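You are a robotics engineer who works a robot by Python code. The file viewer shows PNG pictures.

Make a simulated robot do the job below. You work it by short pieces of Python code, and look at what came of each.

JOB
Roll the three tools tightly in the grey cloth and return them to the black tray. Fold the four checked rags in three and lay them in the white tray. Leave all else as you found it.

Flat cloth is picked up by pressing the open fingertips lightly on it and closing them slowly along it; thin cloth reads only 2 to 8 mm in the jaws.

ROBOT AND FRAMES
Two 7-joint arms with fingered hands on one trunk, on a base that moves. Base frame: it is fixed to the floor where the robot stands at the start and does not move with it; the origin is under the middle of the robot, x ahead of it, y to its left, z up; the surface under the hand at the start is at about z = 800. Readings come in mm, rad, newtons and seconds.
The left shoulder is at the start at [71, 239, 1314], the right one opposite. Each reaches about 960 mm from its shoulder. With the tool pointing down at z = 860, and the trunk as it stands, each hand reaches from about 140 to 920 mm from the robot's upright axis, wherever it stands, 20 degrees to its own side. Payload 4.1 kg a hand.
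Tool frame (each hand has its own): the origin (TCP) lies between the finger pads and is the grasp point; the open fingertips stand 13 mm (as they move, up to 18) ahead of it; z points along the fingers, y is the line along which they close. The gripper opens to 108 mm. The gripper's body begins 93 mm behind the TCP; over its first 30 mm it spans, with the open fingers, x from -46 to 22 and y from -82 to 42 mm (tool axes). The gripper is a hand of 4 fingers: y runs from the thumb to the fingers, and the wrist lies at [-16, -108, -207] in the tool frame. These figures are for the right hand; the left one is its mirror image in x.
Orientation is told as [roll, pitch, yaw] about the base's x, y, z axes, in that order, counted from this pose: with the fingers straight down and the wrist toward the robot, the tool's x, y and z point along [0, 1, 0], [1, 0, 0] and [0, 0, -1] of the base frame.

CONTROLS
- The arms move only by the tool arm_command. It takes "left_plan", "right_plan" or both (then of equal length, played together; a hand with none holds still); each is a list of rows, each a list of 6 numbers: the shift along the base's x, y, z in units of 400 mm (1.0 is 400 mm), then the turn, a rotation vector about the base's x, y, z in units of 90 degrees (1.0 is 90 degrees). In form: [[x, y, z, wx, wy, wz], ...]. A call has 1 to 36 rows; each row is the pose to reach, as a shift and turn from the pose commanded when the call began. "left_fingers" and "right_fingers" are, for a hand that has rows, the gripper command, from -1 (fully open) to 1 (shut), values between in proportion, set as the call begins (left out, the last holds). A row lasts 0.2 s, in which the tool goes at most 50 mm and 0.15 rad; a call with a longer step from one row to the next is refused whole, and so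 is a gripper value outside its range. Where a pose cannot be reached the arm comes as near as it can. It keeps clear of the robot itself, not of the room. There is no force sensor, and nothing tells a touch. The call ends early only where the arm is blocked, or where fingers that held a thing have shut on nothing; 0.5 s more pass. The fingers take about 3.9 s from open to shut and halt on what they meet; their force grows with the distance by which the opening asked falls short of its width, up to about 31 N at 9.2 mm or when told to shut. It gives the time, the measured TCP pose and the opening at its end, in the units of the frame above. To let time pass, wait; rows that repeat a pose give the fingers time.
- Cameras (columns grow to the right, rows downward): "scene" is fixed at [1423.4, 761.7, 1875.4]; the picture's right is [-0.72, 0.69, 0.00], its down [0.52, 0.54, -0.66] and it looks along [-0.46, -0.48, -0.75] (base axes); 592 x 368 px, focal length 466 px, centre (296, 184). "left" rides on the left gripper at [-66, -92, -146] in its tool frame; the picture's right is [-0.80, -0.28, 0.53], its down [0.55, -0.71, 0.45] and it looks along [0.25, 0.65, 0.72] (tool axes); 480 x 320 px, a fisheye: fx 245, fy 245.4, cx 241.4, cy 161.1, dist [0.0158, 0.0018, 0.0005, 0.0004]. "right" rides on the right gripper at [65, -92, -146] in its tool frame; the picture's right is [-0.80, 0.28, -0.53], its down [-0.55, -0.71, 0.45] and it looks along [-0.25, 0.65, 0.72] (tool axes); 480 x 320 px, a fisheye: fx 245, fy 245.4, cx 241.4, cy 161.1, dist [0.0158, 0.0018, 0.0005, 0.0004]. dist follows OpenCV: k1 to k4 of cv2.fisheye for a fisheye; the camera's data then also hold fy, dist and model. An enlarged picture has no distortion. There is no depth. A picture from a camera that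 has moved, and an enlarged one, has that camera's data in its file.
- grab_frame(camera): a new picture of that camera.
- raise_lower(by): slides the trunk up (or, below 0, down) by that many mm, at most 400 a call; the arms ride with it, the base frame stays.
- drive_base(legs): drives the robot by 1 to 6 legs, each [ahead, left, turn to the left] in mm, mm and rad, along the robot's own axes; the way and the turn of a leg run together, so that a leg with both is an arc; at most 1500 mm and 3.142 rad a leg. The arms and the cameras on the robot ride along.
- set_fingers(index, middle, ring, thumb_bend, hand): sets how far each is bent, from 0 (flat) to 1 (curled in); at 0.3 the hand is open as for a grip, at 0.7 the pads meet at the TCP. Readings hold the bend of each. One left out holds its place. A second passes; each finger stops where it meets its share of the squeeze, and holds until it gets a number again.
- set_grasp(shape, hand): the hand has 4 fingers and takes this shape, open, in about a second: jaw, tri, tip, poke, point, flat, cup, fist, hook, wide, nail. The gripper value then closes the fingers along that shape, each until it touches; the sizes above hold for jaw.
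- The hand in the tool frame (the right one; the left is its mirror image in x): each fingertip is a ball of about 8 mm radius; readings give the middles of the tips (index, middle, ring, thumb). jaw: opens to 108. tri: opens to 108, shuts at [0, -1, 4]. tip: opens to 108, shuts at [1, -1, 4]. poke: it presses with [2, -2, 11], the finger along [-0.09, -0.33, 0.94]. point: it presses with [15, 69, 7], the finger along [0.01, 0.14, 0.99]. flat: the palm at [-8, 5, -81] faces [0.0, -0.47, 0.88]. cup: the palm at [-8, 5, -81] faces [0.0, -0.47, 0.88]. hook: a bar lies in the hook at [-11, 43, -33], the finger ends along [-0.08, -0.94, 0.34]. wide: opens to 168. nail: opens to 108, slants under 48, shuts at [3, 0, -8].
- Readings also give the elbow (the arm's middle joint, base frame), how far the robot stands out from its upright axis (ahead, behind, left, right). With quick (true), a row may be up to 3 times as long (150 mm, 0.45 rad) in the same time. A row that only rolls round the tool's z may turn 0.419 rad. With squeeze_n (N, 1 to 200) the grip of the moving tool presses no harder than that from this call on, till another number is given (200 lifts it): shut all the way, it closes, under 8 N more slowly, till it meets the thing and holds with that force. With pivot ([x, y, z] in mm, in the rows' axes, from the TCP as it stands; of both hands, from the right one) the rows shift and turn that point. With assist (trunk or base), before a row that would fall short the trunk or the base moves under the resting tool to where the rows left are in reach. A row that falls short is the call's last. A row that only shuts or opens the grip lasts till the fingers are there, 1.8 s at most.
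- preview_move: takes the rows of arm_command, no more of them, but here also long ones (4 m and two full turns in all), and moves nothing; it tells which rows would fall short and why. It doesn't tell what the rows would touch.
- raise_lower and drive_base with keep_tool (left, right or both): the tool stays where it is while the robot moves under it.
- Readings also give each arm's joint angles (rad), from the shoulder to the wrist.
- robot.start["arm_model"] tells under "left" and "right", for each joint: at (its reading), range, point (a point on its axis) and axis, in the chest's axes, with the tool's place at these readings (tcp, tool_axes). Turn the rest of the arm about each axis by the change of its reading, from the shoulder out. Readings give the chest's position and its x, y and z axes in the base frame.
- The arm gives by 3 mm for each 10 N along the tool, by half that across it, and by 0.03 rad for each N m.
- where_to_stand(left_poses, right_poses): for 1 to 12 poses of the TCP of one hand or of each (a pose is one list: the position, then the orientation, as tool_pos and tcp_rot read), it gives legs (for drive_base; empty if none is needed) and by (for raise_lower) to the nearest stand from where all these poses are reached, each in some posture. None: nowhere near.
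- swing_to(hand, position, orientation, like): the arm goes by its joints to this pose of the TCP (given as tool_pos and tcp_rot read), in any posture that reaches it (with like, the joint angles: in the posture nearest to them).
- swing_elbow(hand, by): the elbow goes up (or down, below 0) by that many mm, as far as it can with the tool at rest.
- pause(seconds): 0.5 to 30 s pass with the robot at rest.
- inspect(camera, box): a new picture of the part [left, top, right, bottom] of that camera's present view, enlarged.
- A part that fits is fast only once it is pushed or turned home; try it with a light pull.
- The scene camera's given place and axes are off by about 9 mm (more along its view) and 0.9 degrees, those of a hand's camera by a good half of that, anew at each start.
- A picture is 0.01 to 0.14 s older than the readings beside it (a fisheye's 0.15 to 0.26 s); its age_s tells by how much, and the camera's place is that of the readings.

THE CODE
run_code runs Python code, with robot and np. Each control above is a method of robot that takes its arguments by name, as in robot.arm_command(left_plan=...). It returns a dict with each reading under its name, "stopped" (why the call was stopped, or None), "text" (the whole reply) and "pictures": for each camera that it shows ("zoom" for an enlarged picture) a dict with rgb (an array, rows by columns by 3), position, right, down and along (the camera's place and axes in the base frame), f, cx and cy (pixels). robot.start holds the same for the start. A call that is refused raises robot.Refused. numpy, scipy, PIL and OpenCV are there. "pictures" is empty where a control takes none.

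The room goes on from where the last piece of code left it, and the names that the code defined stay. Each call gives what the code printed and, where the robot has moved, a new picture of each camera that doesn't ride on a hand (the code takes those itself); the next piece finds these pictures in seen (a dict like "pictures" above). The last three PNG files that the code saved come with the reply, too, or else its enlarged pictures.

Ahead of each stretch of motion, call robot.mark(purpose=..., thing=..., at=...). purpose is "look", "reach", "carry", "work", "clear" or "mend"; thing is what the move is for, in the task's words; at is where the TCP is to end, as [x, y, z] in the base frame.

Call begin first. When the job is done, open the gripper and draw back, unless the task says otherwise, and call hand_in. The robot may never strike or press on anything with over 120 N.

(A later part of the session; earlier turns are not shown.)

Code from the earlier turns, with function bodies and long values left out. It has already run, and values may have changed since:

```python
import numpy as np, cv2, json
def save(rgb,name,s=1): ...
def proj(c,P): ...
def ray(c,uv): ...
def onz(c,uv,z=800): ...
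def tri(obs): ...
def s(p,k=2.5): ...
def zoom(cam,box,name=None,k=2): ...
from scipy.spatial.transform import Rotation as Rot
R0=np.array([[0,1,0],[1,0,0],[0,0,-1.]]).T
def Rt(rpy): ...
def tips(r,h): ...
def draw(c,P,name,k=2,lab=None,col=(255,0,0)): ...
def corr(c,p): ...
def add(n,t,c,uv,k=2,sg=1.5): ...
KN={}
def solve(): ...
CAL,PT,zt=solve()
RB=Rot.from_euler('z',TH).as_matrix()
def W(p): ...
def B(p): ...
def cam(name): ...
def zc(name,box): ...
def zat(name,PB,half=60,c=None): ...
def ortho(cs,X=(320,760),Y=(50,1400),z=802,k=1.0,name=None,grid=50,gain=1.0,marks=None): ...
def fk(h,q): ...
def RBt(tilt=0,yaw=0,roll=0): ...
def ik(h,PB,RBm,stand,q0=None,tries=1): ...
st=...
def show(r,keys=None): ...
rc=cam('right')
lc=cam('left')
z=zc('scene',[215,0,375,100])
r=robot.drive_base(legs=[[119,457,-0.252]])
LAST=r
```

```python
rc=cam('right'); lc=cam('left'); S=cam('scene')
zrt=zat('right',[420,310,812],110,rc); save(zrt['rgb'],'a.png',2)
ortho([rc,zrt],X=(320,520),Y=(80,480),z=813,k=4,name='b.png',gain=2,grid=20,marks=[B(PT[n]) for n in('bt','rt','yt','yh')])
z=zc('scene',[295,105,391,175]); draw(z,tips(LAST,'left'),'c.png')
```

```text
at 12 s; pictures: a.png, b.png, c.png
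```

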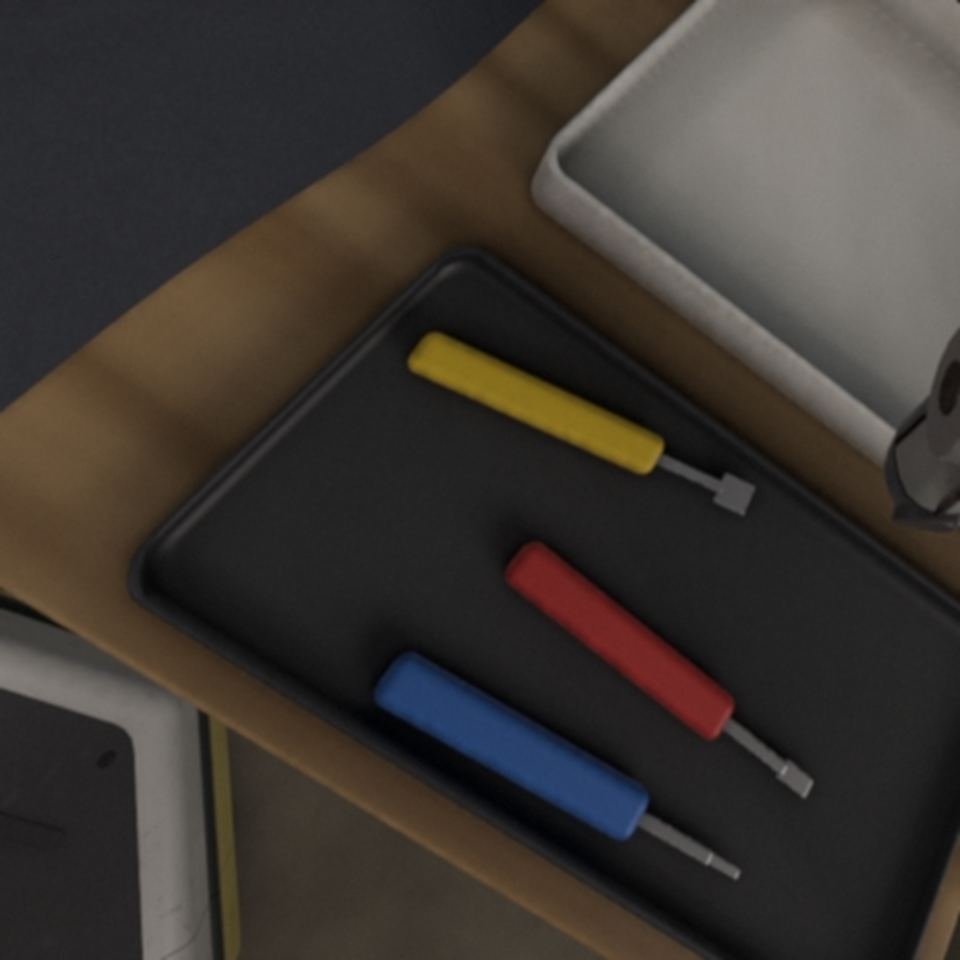

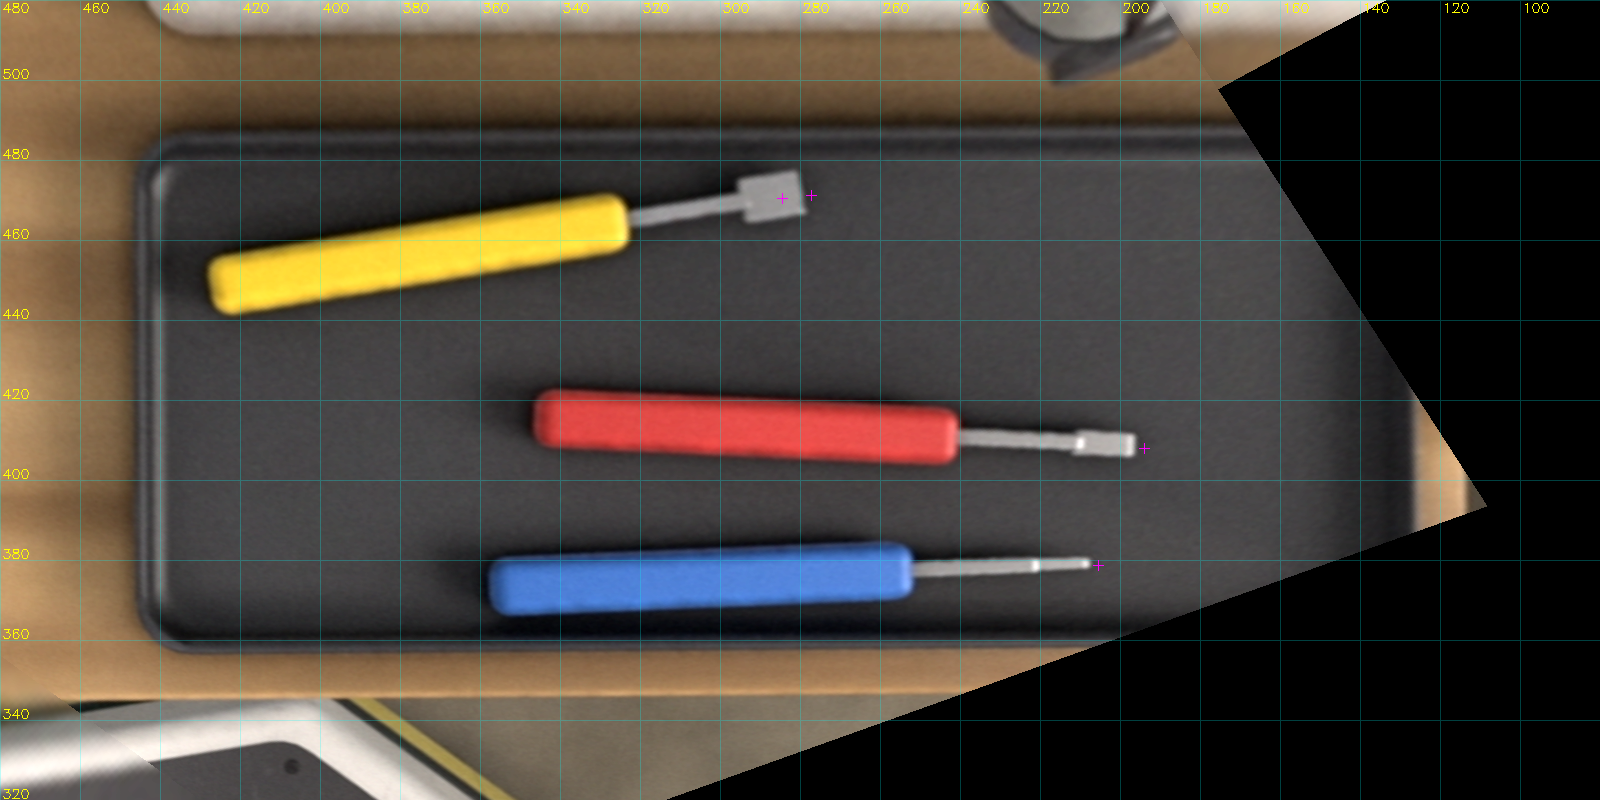

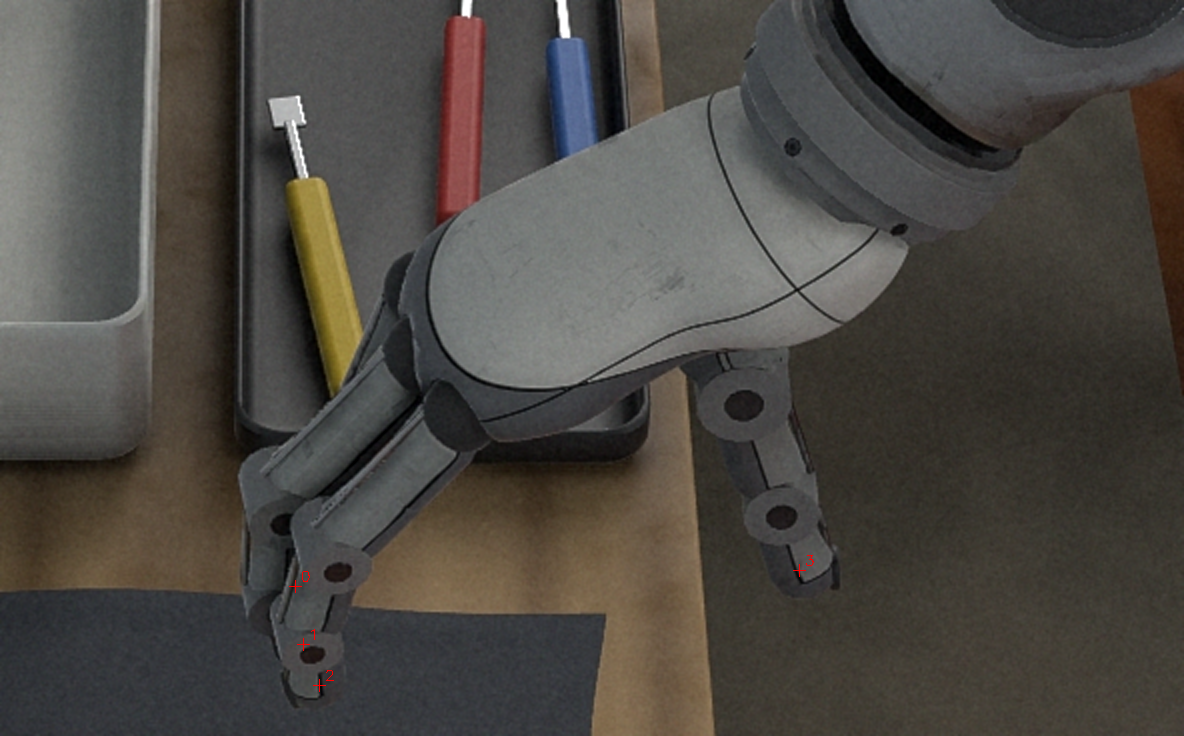

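```python
from scipy.spatial.transform import Slerp
CMD={}; TIPLOG=[]
def meas(h,r=None):
    r=r or LAST
    return B(r[h+'_tool_pos']),RB.T@Rt(r[h+'_tcp_rot'])
def sync(*hs):
    for h in hs or ('left','right'): CMD[h]=meas(h)
sync()
def tb(h,r=None): return B(tips(r or LAST,h))
def gv(o): return float(np.clip(1-o/54.,-1,1))
def P(x,y,z,tilt=0,yaw=0,roll=0): return (np.array([x,y,z],float),RBt(tilt,yaw,roll))
def plan(paths,v=42,w=0.135,smooth=1.0,minrows=1):
    hs=list(paths); n=len(paths[hs[0]]); vs=v if isinstance(v,(list,tuple)) else [v]*n
    pts={h:[CMD[h]]+list(paths[h]) for h in hs}; T=[0]
    for i in range(n):
        d=max(max(np.linalg.norm(pts[h][i+1][0]-pts[h][i][0])/vs[i],Rot.from_matrix(pts[h][i+1][1]@pts[h][i][1].T).magnitude()/w) for h in hs)
        T.append(T[-1]+max(d,0.02))
    T=np.array(T); N=max(minrows,int(np.ceil(T[-1]+smooth-1e-6))); T=T*(N-smooth)/T[-1] if N>smooth else T
    out={}
    offs=np.linspace(-smooth,0,9) if smooth>0 else np.array([0.])
    for h in hs:
        ps=np.array([p for p,_ in pts[h]]); sl=Slerp(T,Rot.from_matrix([m for _,m in pts[h]])); o=[]
        for k in range(1,N+1):
            ts=np.clip(k+offs,0,T[-1]) if k<N else np.array([T[-1]])
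            o.append((np.stack([np.interp(ts,T,ps[:,j]) for j in range(3)],1).mean(0),sl(ts).mean().as_matrix()))
        out[h]=o
    return out
def torows(h,seq):
    p0,R0_=CMD[h]
    return [list(map(float,np.r_[W(p-p0)/400,RB@Rot.from_matrix(m@R0_.T).as_rotvec()/(np.pi/2)])) for p,m in seq]
def play(seqs,lo=None,ro=None,quiet=False,**kw):
    global LAST
    N=len(next(iter(seqs.values())))
    for a in range(0,N,36):
        args=dict(kw)
        for h,s_ in seqs.items():
            args[h+'_plan']=torows(h,s_[a:a+36])
            o=lo if h=='left' else ro
            if o is not None and a==0: args[h+'_fingers']=gv(o)
        r=robot.arm_command(**args); LAST=r
        for h,s_ in seqs.items():
            CMD[h]=s_[a:a+36][-1]; TIPLOG.append((h,r[h+'_shape'],r[h+'_opening'],r[h+'_fingertips']))
        if r['stopped']:
            print('STOPPED',r['stopped']); sync(*seqs); show(r); raise RuntimeError(r['stopped'])
    if not quiet:
        for h in seqs: st(h)
    return r
def st(h):
    p,m=meas(h); e=Rot.from_matrix(m@R0.T).as_euler('xyz',degrees=True)
    print('t%.1f'%LAST['t'],h,p.round(1),'err',(p-CMD[h][0]).round(1),'tilt %.1f yaw %.1f roll %.1f'%(-e[1],e[2],e[0]),'open',LAST[h+'_opening'],'tips',tb(h).round(1).tolist())
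def go(left=None,right=None,lo=None,ro=None,v=42,w=0.135,smooth=1.0,minrows=1,**kw):
    paths={h:p for h,p in(('left',left),('right',right)) if p is not None}
    return play(plan(paths,v,w,smooth,minrows),lo,ro,**kw)
def pv(left=None,right=None,**kw):
    paths={h:p for h,p in(('left',left),('right',right)) if p is not None}
    sq=plan(paths,**kw)
    if len(next(iter(sq.values())))>36: sq={h:s_[::-1][::2][::-1] for h,s_ in sq.items()}
    print(robot.preview_move(**{h+'_plan':torows(h,s_) for h,s_ in sq.items()})['text'])
def grip(lo=None,ro=None,n=1,**kw):
    return play({h:[CMD[h]]*n for h,o in(('left',lo),('right',ro)) if o is not None},lo,ro,**kw)
def mark(p,t,at): robot.mark(purpose=p,thing=t,at=[float(x) for x in W(at).round()])
def off(h,dx=0,dy=0,dz=0): return (CMD[h][0]+[dx,dy,dz],CMD[h][1])
mark('reach','the red and blue tools',[403,290,818])
pv(right=[P(410,295,920),P(403,290,850)])
go(right=[P(410,295,920),P(403,290,850)],ro=50,v=[36,20],minrows=11)
print(LAST['right_fingertips'],LAST['right_joint angles'])
rc=cam('right'); z=zat('right',[395,290,815],70,rc); draw(z,tips(LAST,'right'),'a.png')
z=zc('scene',[295,85,375,155]); draw(z,tips(LAST,'right'),'b.png')
```

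```text
every row is in reach
right fingertips at the last pose, as now bent (base frame): [[538.0, -116.0, 847.0], [526.0, -130.0, 847.0], [513.0, -143.0, 851.0], [441.0, -41.0, 849.0]]
t14.7 right [401.8 289.7 850.9] err [-1.2 -0.3  0.9] tilt -0.2 yaw 0.1 roll 0.1 open 49.2 tips [[434.1, 299.4, 847.0], [434.5, 279.7, 845.9], [434.7, 261.7, 850.4], [368.9, 286.2, 848.0]]
[[9.6, 32.3, 3.8], [-10.1, 32.7, 4.8], [-28.0, 32.8, 0.3], [-3.5, -32.9, 3.0]] [-0.251, 0.569, -0.703, 2.108, -0.295, -1.171, 1.049]
at 15 s; pictures: scene, a.png, b.png
```

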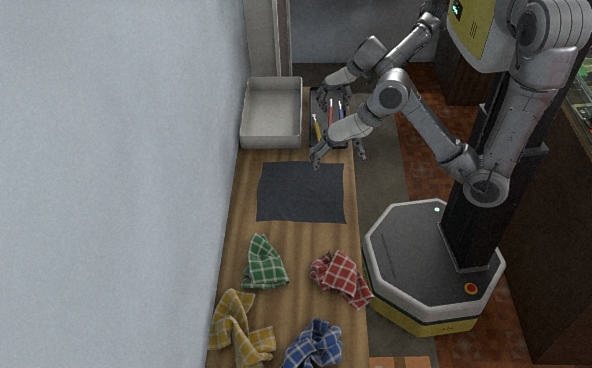

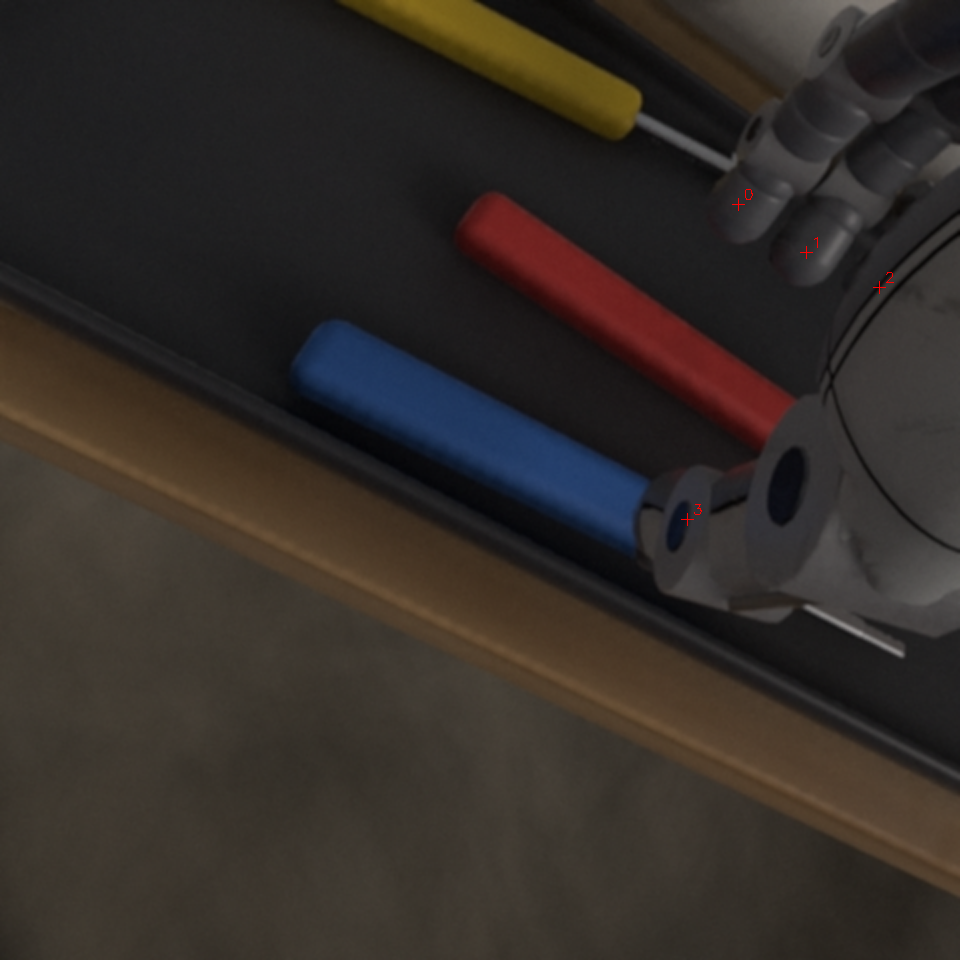

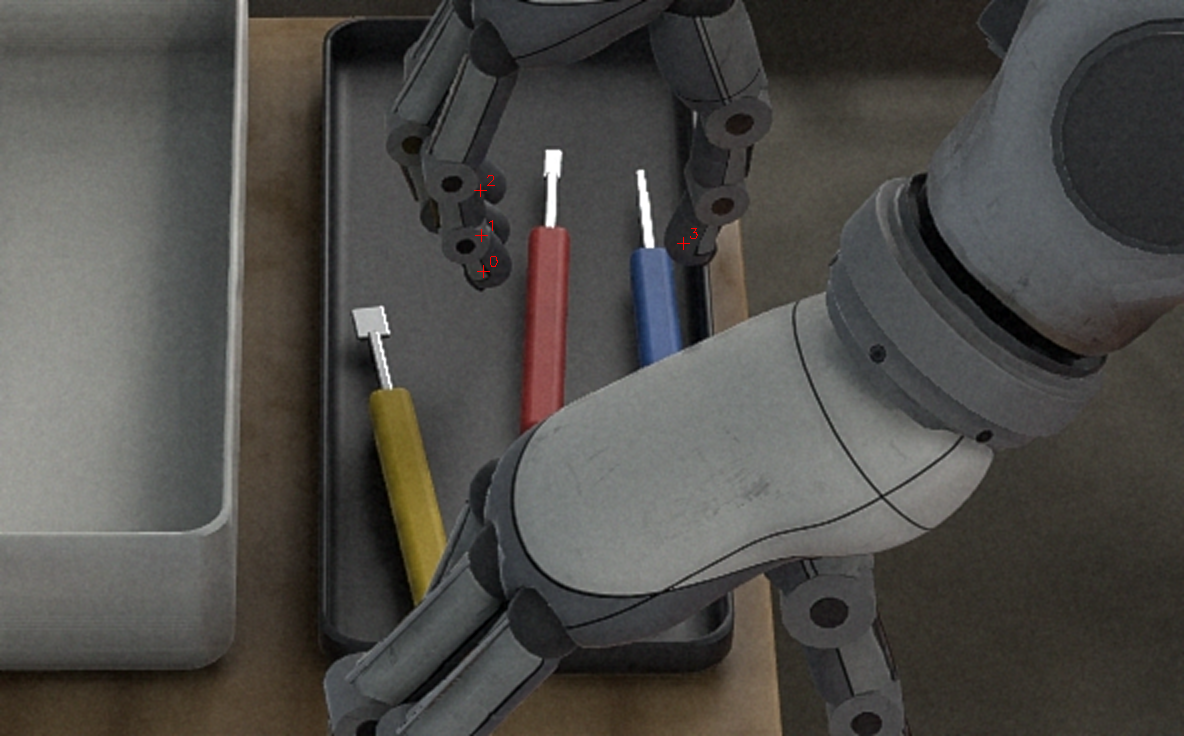

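```python
def uncorr(c,p):
    c=dict(c); M=np.stack([c['right'],c['down'],c['along']],1)@Rot.from_rotvec(p[3:6]).as_matrix().T
    c['right'],c['down'],c['along']=M.T; c['position']=np.asarray(c['position'])-M@p[:3]; return c
zrn=zat('right',[395,290,815],70,rc)
lc=cam('left')
zla=zat('left',[372,506,802],60,lc); draw(zla,W([[372.3,506,802]]),'a.png')
zlb=zat('left',[633,501,802],90,lc); draw(zlb,W([[633,501,802]]),'b.png')
zrb=zat('right',[372,506,802],60,rc); draw(zrb,W([[372.3,506,802]]),'c.png')
```

```text
at 15 s; pictures: a.png, b.png, c.png
```

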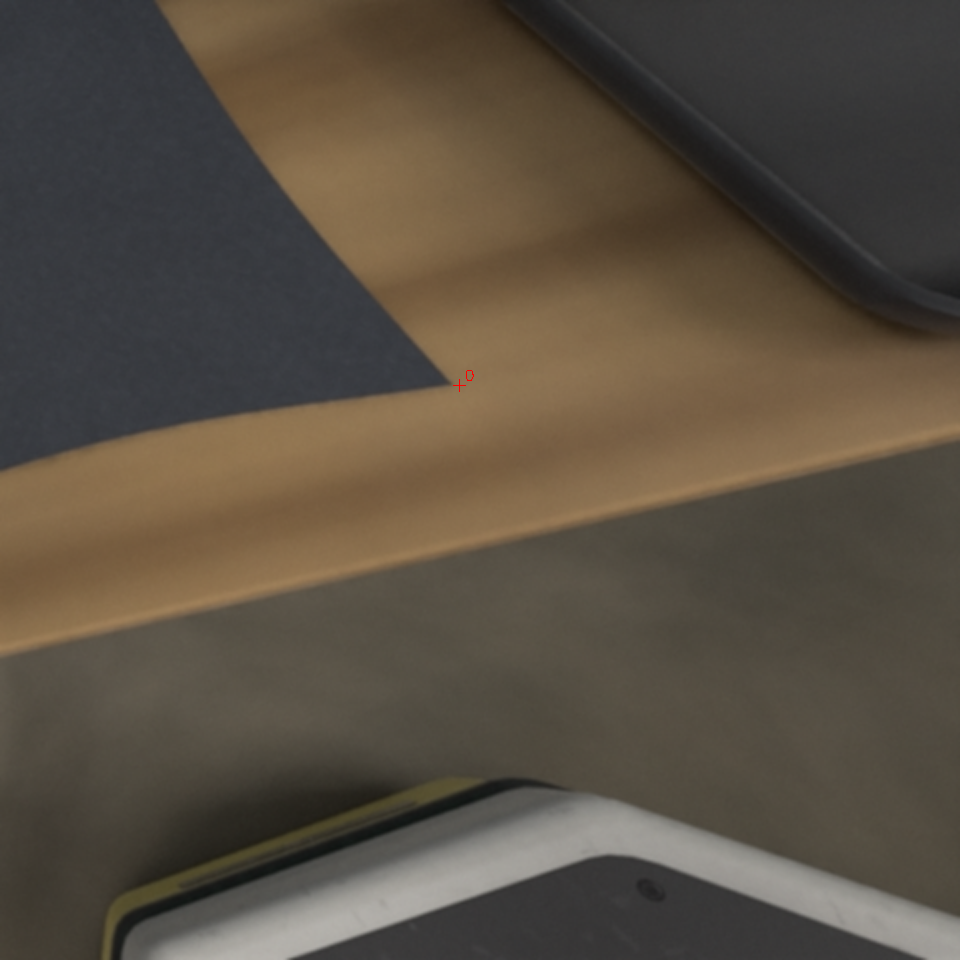

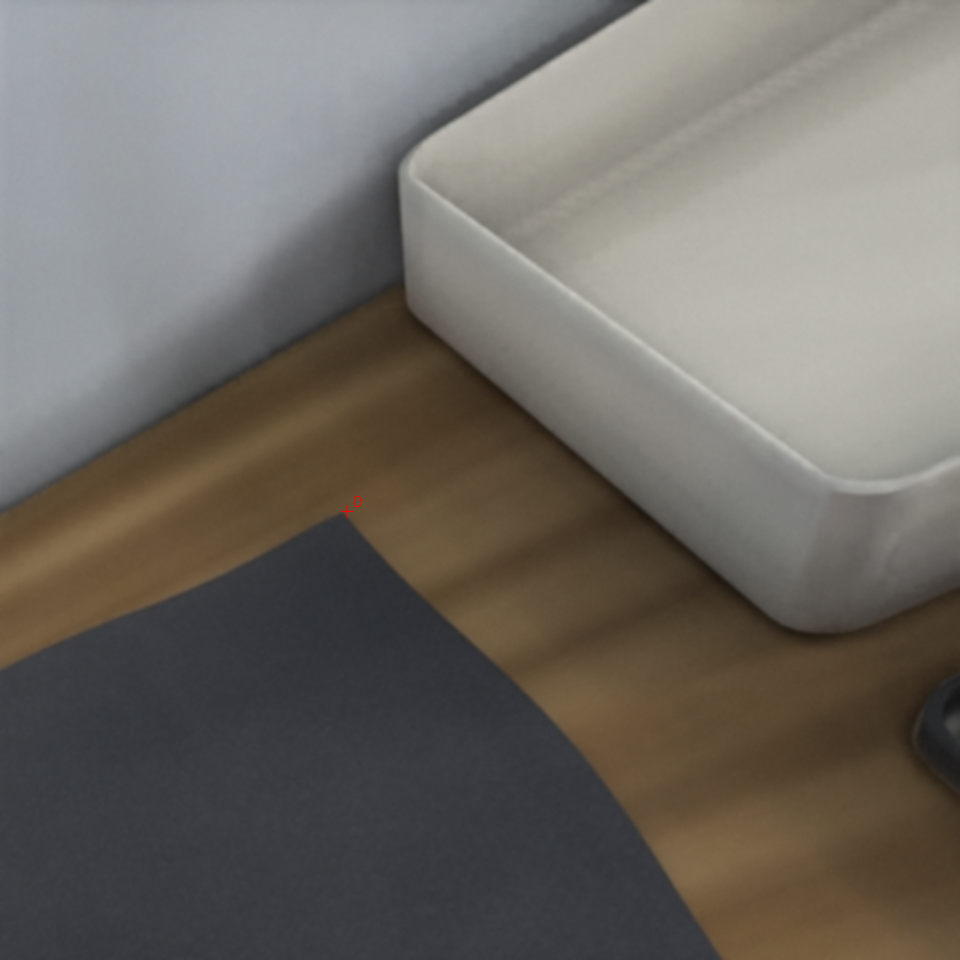

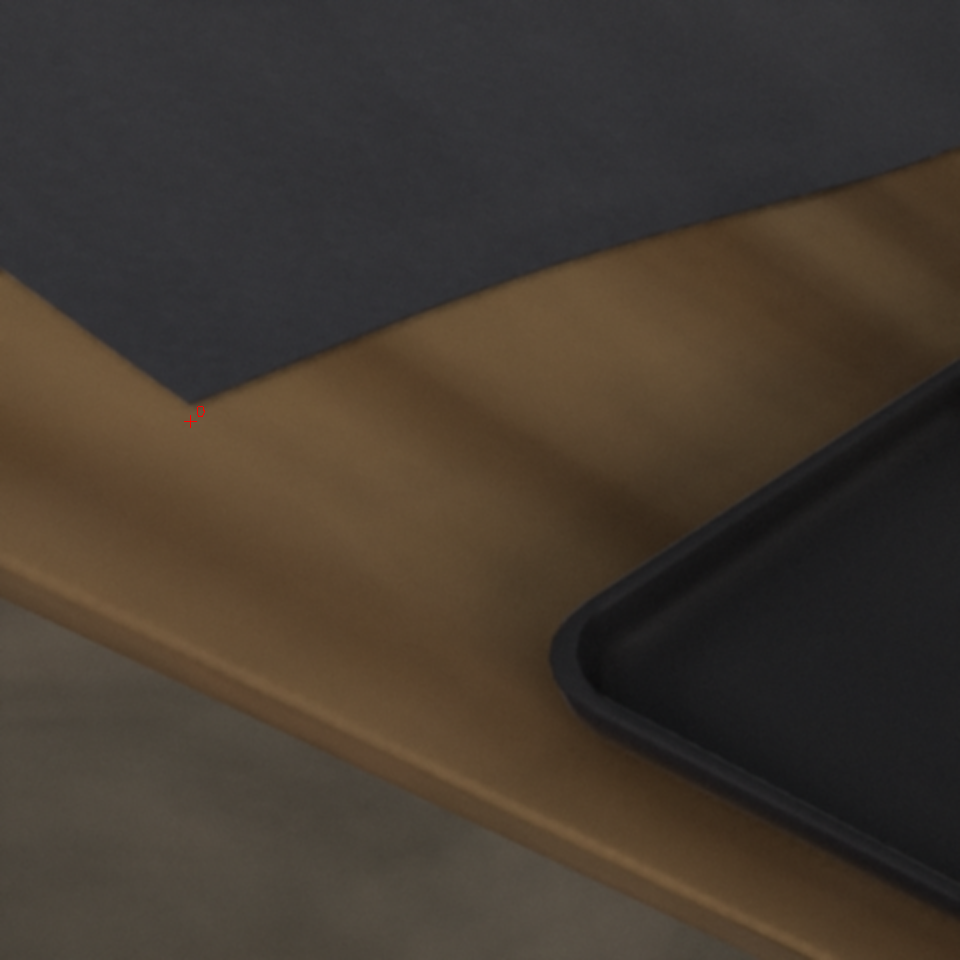

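```python
def addc(n,t,c,uv,k=2,sg=1.5): add(n,t,uncorr(c,CAL[t]),uv,k,sg)
addc('c2','left',zla,[453,384],sg=2); addc('c1','left',zlb,[344,513],sg=2); addc('c2','right',zrb,[192,406],sg=2)
addc('bt','right',zrn,[904,654],sg=2)
for n,uv in dict(yt=[751,500],yh=[735,494],rt=[809,788],bt=[739,874]).items(): addc(n,'right',zrt,uv,sg=1.5)
tt=tips(LAST,'right')
for i,uv in {0:[741,211],1:[805,251]}.items(): addc('ur%d'%i,'right',zrn,uv,sg=3); KN['ur%d'%i]=tt[i]
for i,uv in {0:[488,266],3:[691,241]}.items(): addc('ur%d'%i,'scene',z,uv,sg=2); KN['ur%d'%i]=tt[i]
CAL,PT,zt=solve()
for t in CAL: print(t,CAL[t][:3],np.degrees(CAL[t][3:]).round(2).tolist())
for n in PT: print(n,B(PT[n]))
print(zt)
```

```text
c1 scene [0.29 0.03]; c2 scene [-0.4   0.03]; c3 scene [-0.31  0.  ]; c4 scene [-0.05  0.01]; c1 right [ 0.33 -0.33]; c2 right [ 0.09 -0.67]; c3 right [-0.34  0.01]; c4 right [-0.22 -0.24]; c1 left [0.19 0.07]; c2 left [-0.45 -0.15]; c4 left [ 0.24 -0.08]; yt scene [-0.5   0.37]; rt scene [-0.26  0.49]; bt scene [-0.16  0.34]; yh scene [0.02 0.24]; yt right [ 0.3  -0.97]; rt right [ 0.43 -0.47]; bt right [ 0.63 -0.64]; yh right [ 0.18 -0.61]; yt left [0.43 0.07]; yh left [0.07 0.14]; g1 right [-0.1   0.32]; g1 left [-0.26 -0.13]; tl0 scene [ 4.27 -1.76]; tl1 scene [ 2.55 -1.55]; tl2 scene [ 1.63 -2.29]; tl3 scene [-1.54  0.29]; tr0 scene [1.93 0.38]; tr1 scene [ 0.32 -2.56]; tr3 scene [2.35 0.89]; tl3 left [-0.93 -1.27]; tr3 right [ 1.14 -1.1 ]; tl0 left [2.05 2.23]; tr0 right [-1.47 -0.17]; c2 left [ 0.03 -0.3 ]; c1 left [-0.45 -0.47]; c2 right [0.13 2.36]; bt right [0.03 0.75]; yt right [-0.27  0.93]; yh right [0.47 0.47]; rt right [0.36 1.06]; bt right [0.31 0.71]; ur0 right [-3.15 -3.86]; ur1 right [-1.42  0.27]; ur0 scene [-0.62  1.27]; ur3 scene [-2.48 -0.55]; 
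scene [ 0.69 -7.03 -4.4 ] [-0.12, -1.58, 0.49]
left [ 0.67 -2.17  1.8 ] [0.43, 0.18, 0.16]
right [ 2.34 -0.86  3.43] [0.31, 0.31, -0.84]
bt [380.04 204.96 811.27]
c1 [634.72 501.59 801.51]
c2 [373.56 506.68 801.77]
c3 [375.82 746.22 801.6 ]
c4 [637.5  741.23 801.59]
g1 [609.87 783.   802.21]
rt [409.5  193.44 810.46]
yh [472.   284.39 811.44]
yt [473.09 277.2  811.47]
801.610946131442
at 15 s; pictures: none, as the robot has not moved
```

```python
mark('reach','the blue tool',[421,290,825])
go(right=[P(406,290,825.3)],v=10)
print(LAST['right_fingertips'])
go(right=[P(421,290,825.3)],v=6)
print(LAST['right_fingertips'])
rc=cam('right'); z=zat('right',[395,290,815],70,rc); draw(z,tips(LAST,'right'),'a.png')
z=zc('scene',[295,85,375,155]); draw(z,tips(LAST,'right'),'b.png')
```

```text
t16.6 right [404.8 289.8 826.7] err [-1.2 -0.2  1.4] tilt -0.3 yaw 0.1 roll 0.1 open 51.0 tips [[437.1, 299.5, 822.8], [437.5, 279.8, 821.7], [437.7, 261.9, 826.2], [371.9, 286.3, 823.9]]
[[9.6, 32.3, 3.8], [-10.1, 32.7, 4.8], [-28.0, 32.8, 0.3], [-3.5, -32.9, 3.0]]
t17.8 right [418.7 289.4 827.2] err [-2.3 -0.6  1.9] tilt -0.3 yaw 0.1 roll 0.1 open 50.4 tips [[450.9, 299.1, 823.3], [451.4, 279.4, 822.2], [451.5, 261.5, 826.7], [384.0, 287.1, 823.9]]
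[[9.6, 32.3, 3.8], [-10.1, 32.7, 4.8], [-28.0, 32.8, 0.3], [-2.3, -34.7, 3.5]]
at 18 s; pictures: scene, a.png, b.png
```

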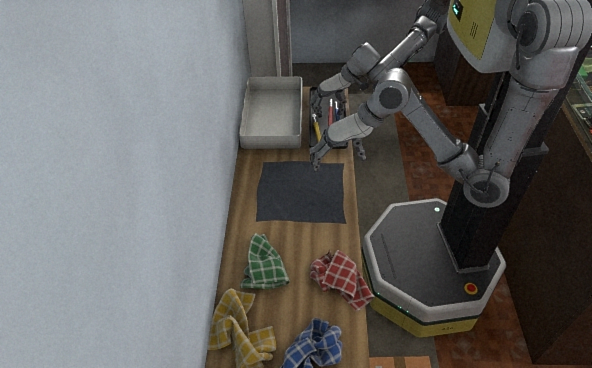

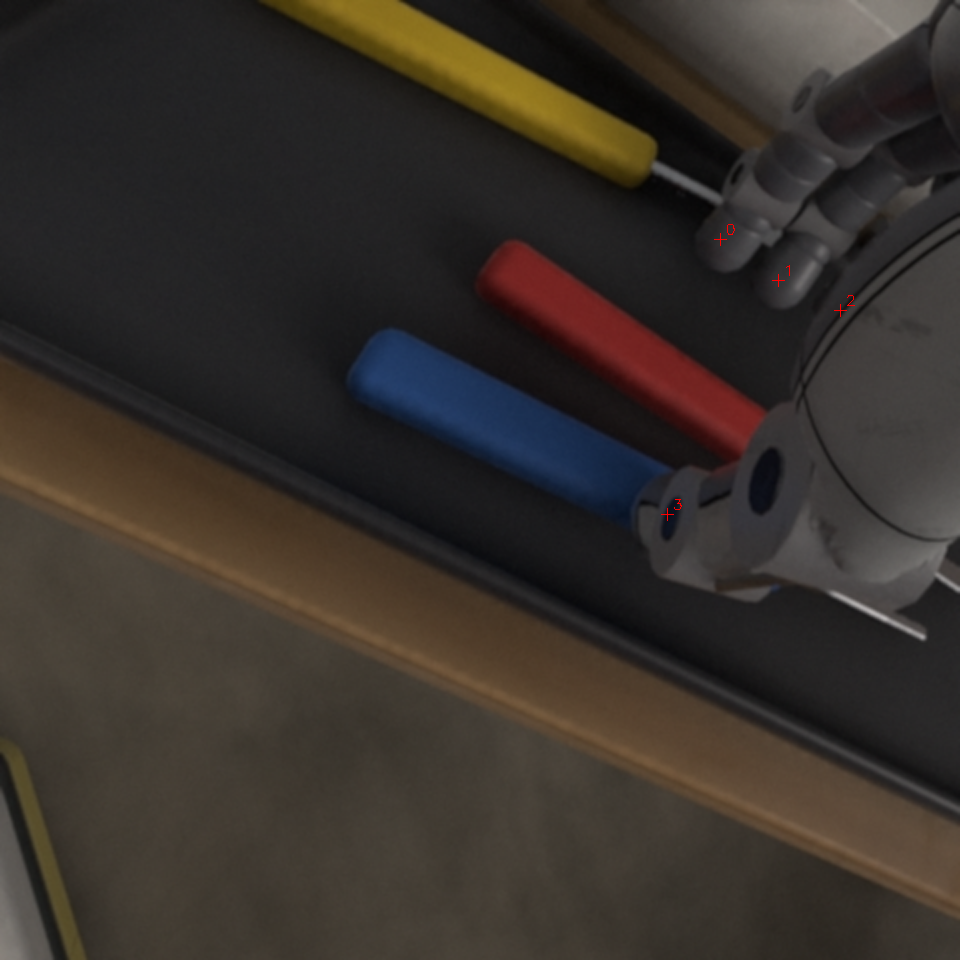

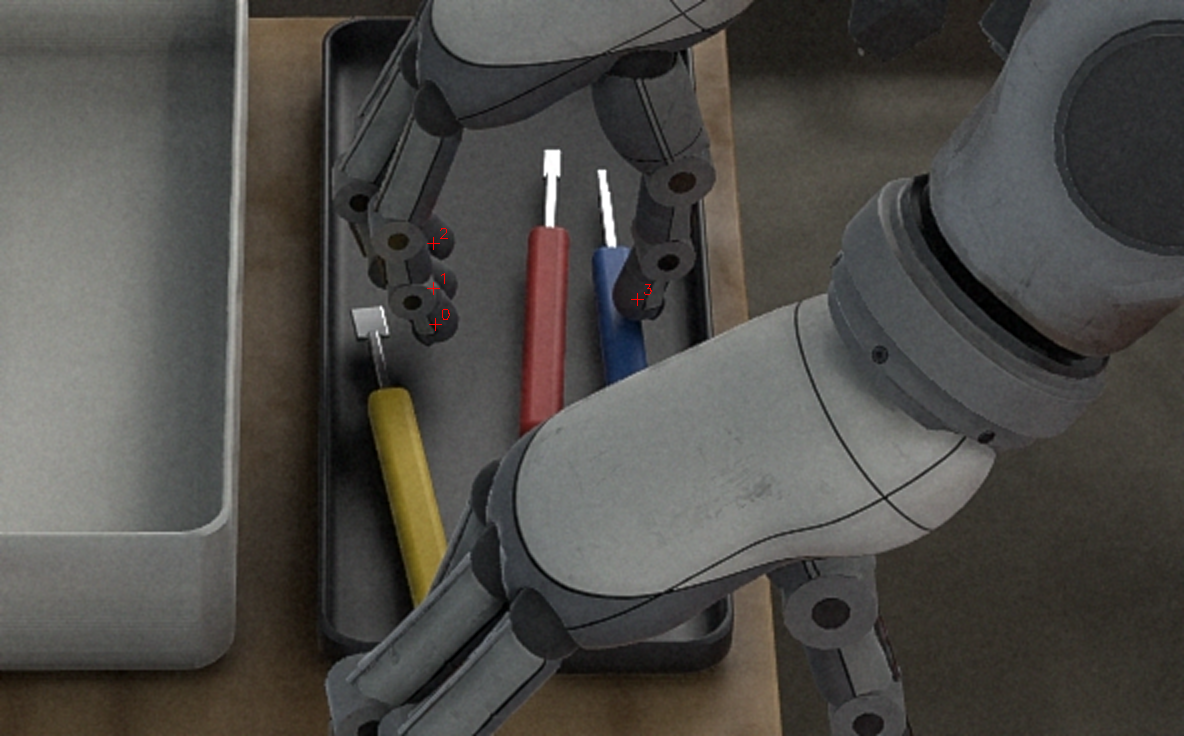

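```python
CMD['right']=(CMD['right'][0]+[-1.2,-0.3,0.9],CMD['right'][1])
mark('reach','the red and blue tools',[405,290,815])
go(right=[P(417,290,831),P(406,290,829,1),P(405.5,290,815.4,2)],v=[8,10,7],smooth=0.5)
grip(ro=15,n=2,squeeze_n=12)
print(LAST['right_fingertips'])
mark('carry','the red and blue tools',[476,636,817])
go(right=[P(407,292,850,2)],v=15)
rc=cam('right'); z=zat('right',[405,290,845],70,rc); save(z['rgb'],'a.png',2)
z=zc('scene',[295,75,375,145]); save(z['rgb'],'b.png',2)
```

```text
t19.3 right [405.5 289.8 818.2] err [-0.  -0.2  2.8] tilt 1.7 yaw 0.2 roll 0.1 open 50.7 tips [[437.8, 299.5, 815.4], [438.3, 279.8, 814.4], [438.3, 261.9, 818.8], [373.2, 287.5, 814.4]]
t25.0 right [404.9 290.2 818.4] err [-0.6  0.2  3. ] tilt 1.6 yaw 0.1 roll 0.1 open 22.5 tips [[419.8, 298.8, 815.0], [421.0, 280.5, 815.1], [420.7, 263.1, 817.9], [381.3, 288.2, 815.1]]
[[8.6, 14.8, 3.8], [-9.7, 16.0, 3.7], [-27.1, 15.8, 0.9], [-2.0, -23.7, 2.6]]
t26.4 right [407.  291.8 849.6] err [ 0.  -0.2 -0.4] tilt 1.9 yaw 0.1 roll 0.1 open 22.5 tips [[421.9, 300.4, 846.3], [423.1, 282.1, 846.4], [422.9, 264.7, 849.2], [381.8, 290.5, 845.7]]
at 27 s; pictures: scene, a.png, b.png
```

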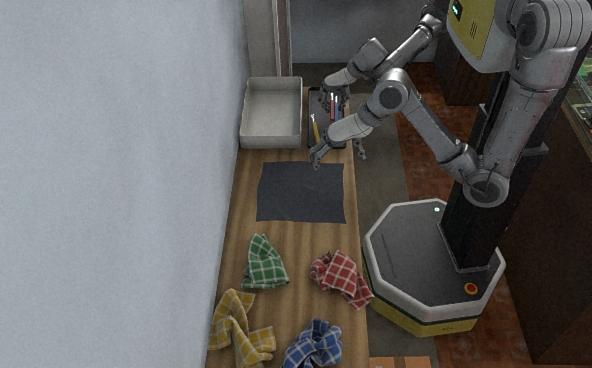

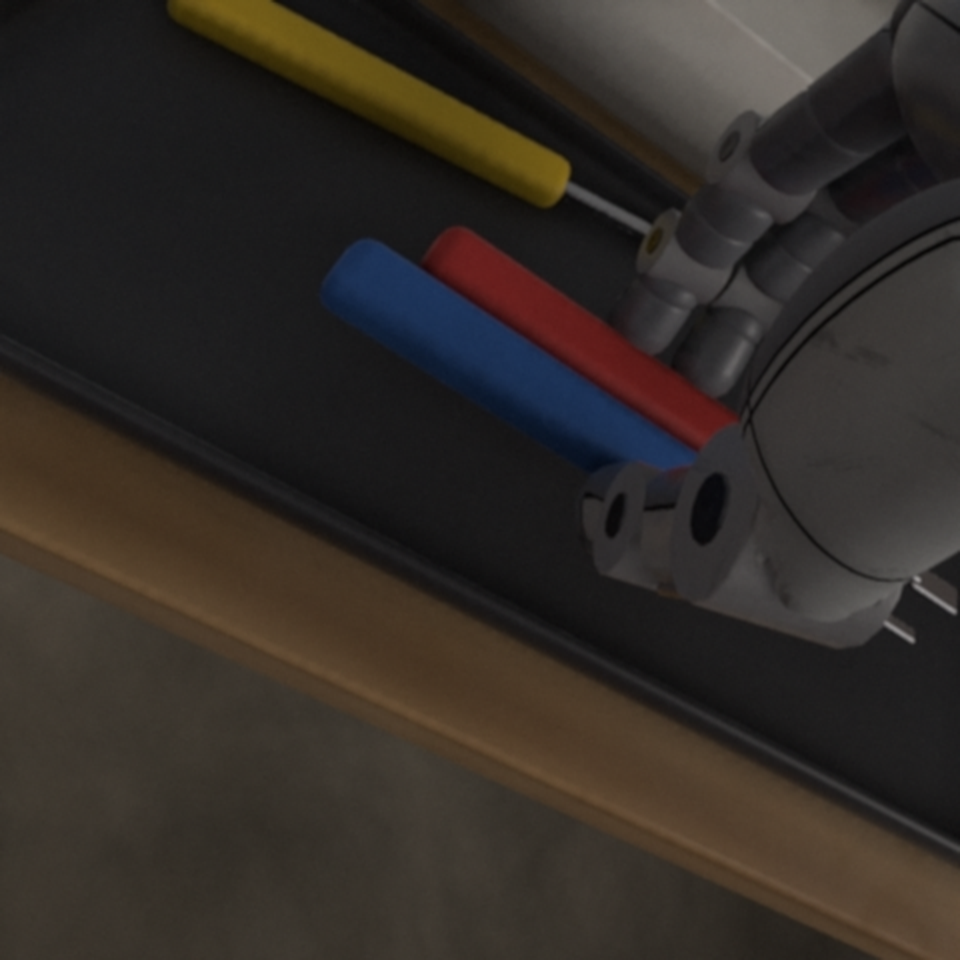

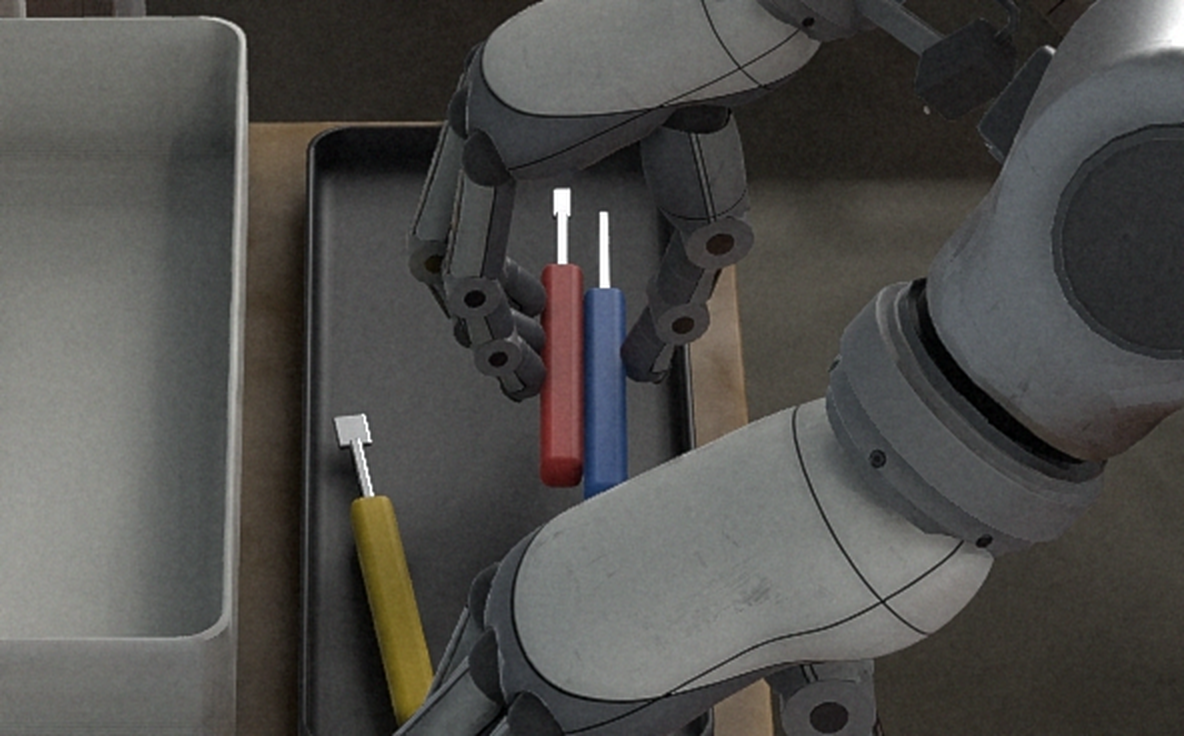

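```python
mark('carry','the red and blue tools',[481,636,817])
go(left=[P(400,790,1010,0,8),P(400,860,990,0,6),P(400,870,985,0,5)],right=[P(425,400,868,2),P(478,615,850,2),P(481,636,824,2)],v=[36,40,18])
go(right=[P(481,636,815.5,2)],v=5)
print(LAST['right_fingertips'])
S=cam('scene'); z=zc('scene',[250,140,370,230]); draw(z,tips(LAST,'right'),'a.png')
rc=cam('right'); save(rc['rgb'],'b.png',2.5)
```

```text
t30.9 left [399.2 869.6 985.8] err [-0.8 -0.4  0.8] tilt -0.0 yaw 5.3 roll -0.1 open 107.7 tips [[460.4, 866.3, 982.5], [459.6, 885.8, 982.3], [457.1, 902.7, 985.5], [337.8, 871.1, 984.4]]
t30.9 right [481.2 636.  824. ] err [0.2 0.  0. ] tilt 2.0 yaw 0.1 roll 0.1 open 22.5 tips [[496.1, 644.7, 820.7], [497.2, 627.7, 820.8], [496.0, 609.3, 826.5], [456.0, 634.8, 820.0]]
t32.0 right [480.5 636.3 815.4] err [-0.5  0.3 -0.1] tilt 2.0 yaw 0.1 roll 0.1 open 22.5 tips [[495.5, 644.9, 812.1], [496.6, 627.9, 812.2], [495.9, 609.0, 815.2], [455.4, 635.0, 811.4]]
[[8.6, 14.8, 3.8], [-8.4, 15.9, 3.7], [-27.3, 15.3, 0.7], [-1.2, -25.3, 3.1]]
at 33 s; pictures: scene, a.png, b.png
```

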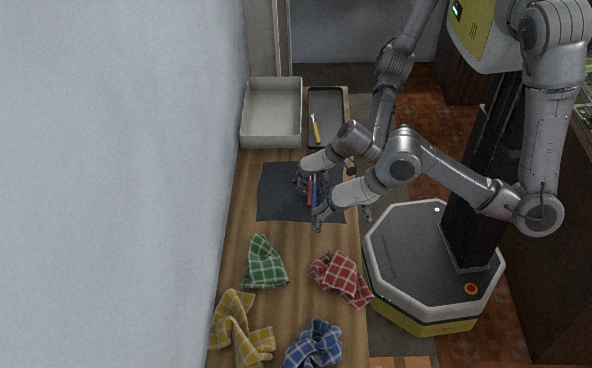

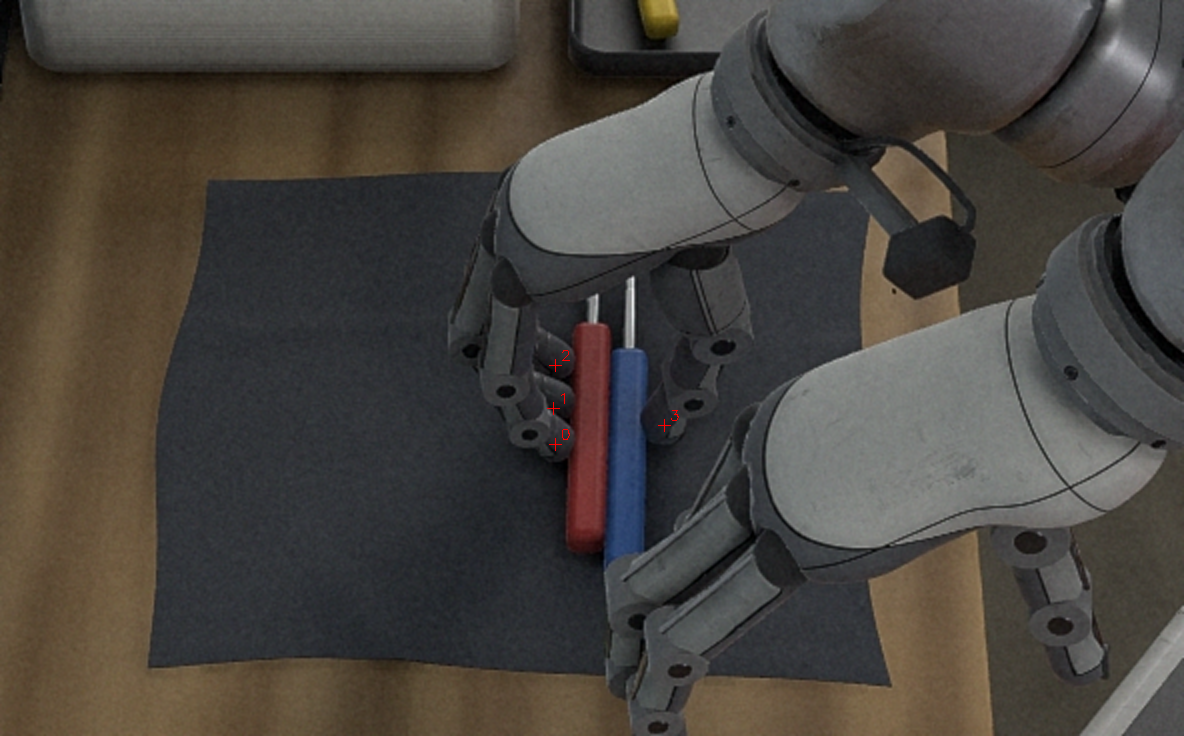

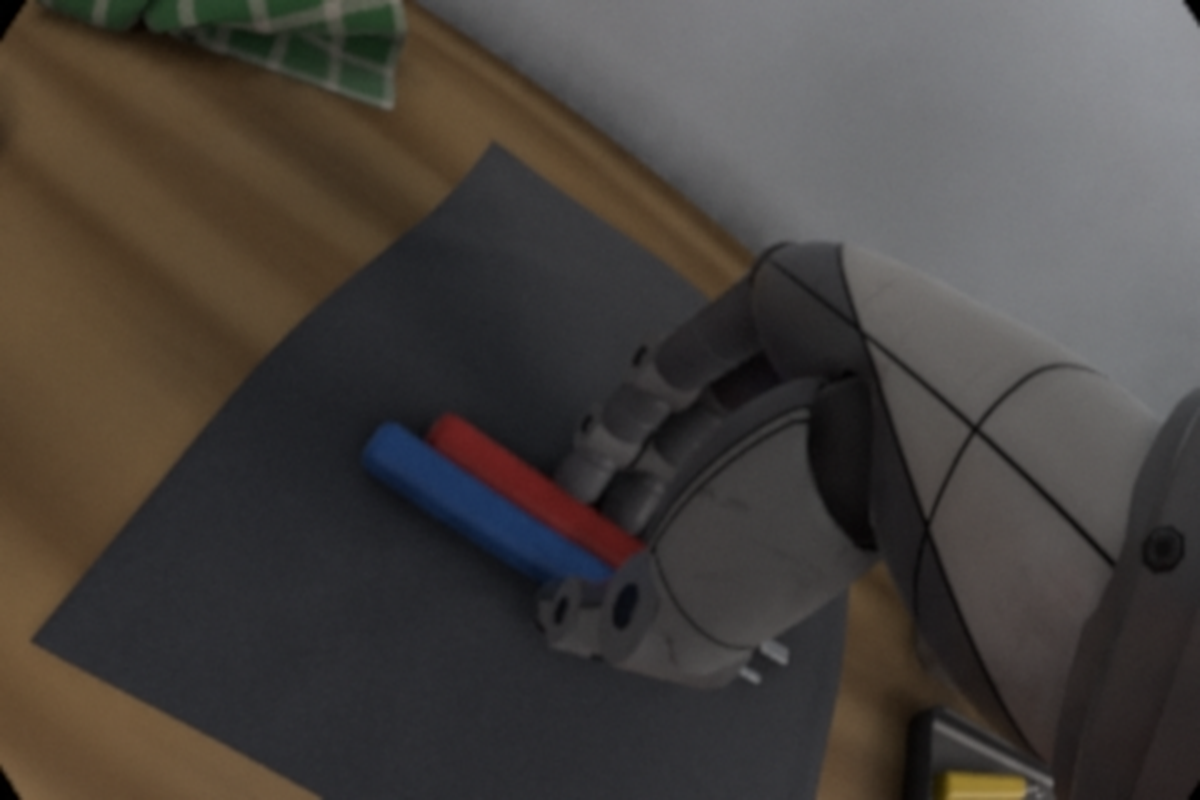

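```python
mark('clear','the red and blue tools',[481,630,850])
grip(ro=36,squeeze_n=200)
mark('reach','the yellow tool',[459,366,819])
go(right=[P(481,634,850,2),P(460,400,862,2,8.6),P(459,366,845,2,8.6)],v=[20,42,25])
S=cam('scene'); z=zc('scene',[250,140,370,230]); save(z['rgb'],'a.png',2)
z=zc('scene',[285,90,375,160]); draw(z,tips(LAST,'right'),'b.png')
rc=cam('right'); ortho([rc],X=(340,650),Y=(330,760),z=812,k=3,name='c.png',gain=1.5,grid=20)
```

```text
t34.1 right [480.5 636.1 815.4] err [-0.5  0.1 -0.1] tilt 2.0 yaw 0.1 roll 0.1 open 36.6 tips [[506.9, 645.0, 812.2], [506.9, 626.4, 812.1], [506.1, 608.6, 816.5], [454.6, 634.2, 811.9]]
t37.1 right [458.8 366.3 844.8] err [-0.2  0.3 -0.2] tilt 1.9 yaw 8.5 roll 0.1 open 36.6 tips [[483.5, 378.9, 841.6], [486.3, 360.5, 841.4], [488.0, 342.9, 845.9], [433.3, 360.6, 841.3]]
at 37 s; pictures: scene, a.png, b.png, c.png
```

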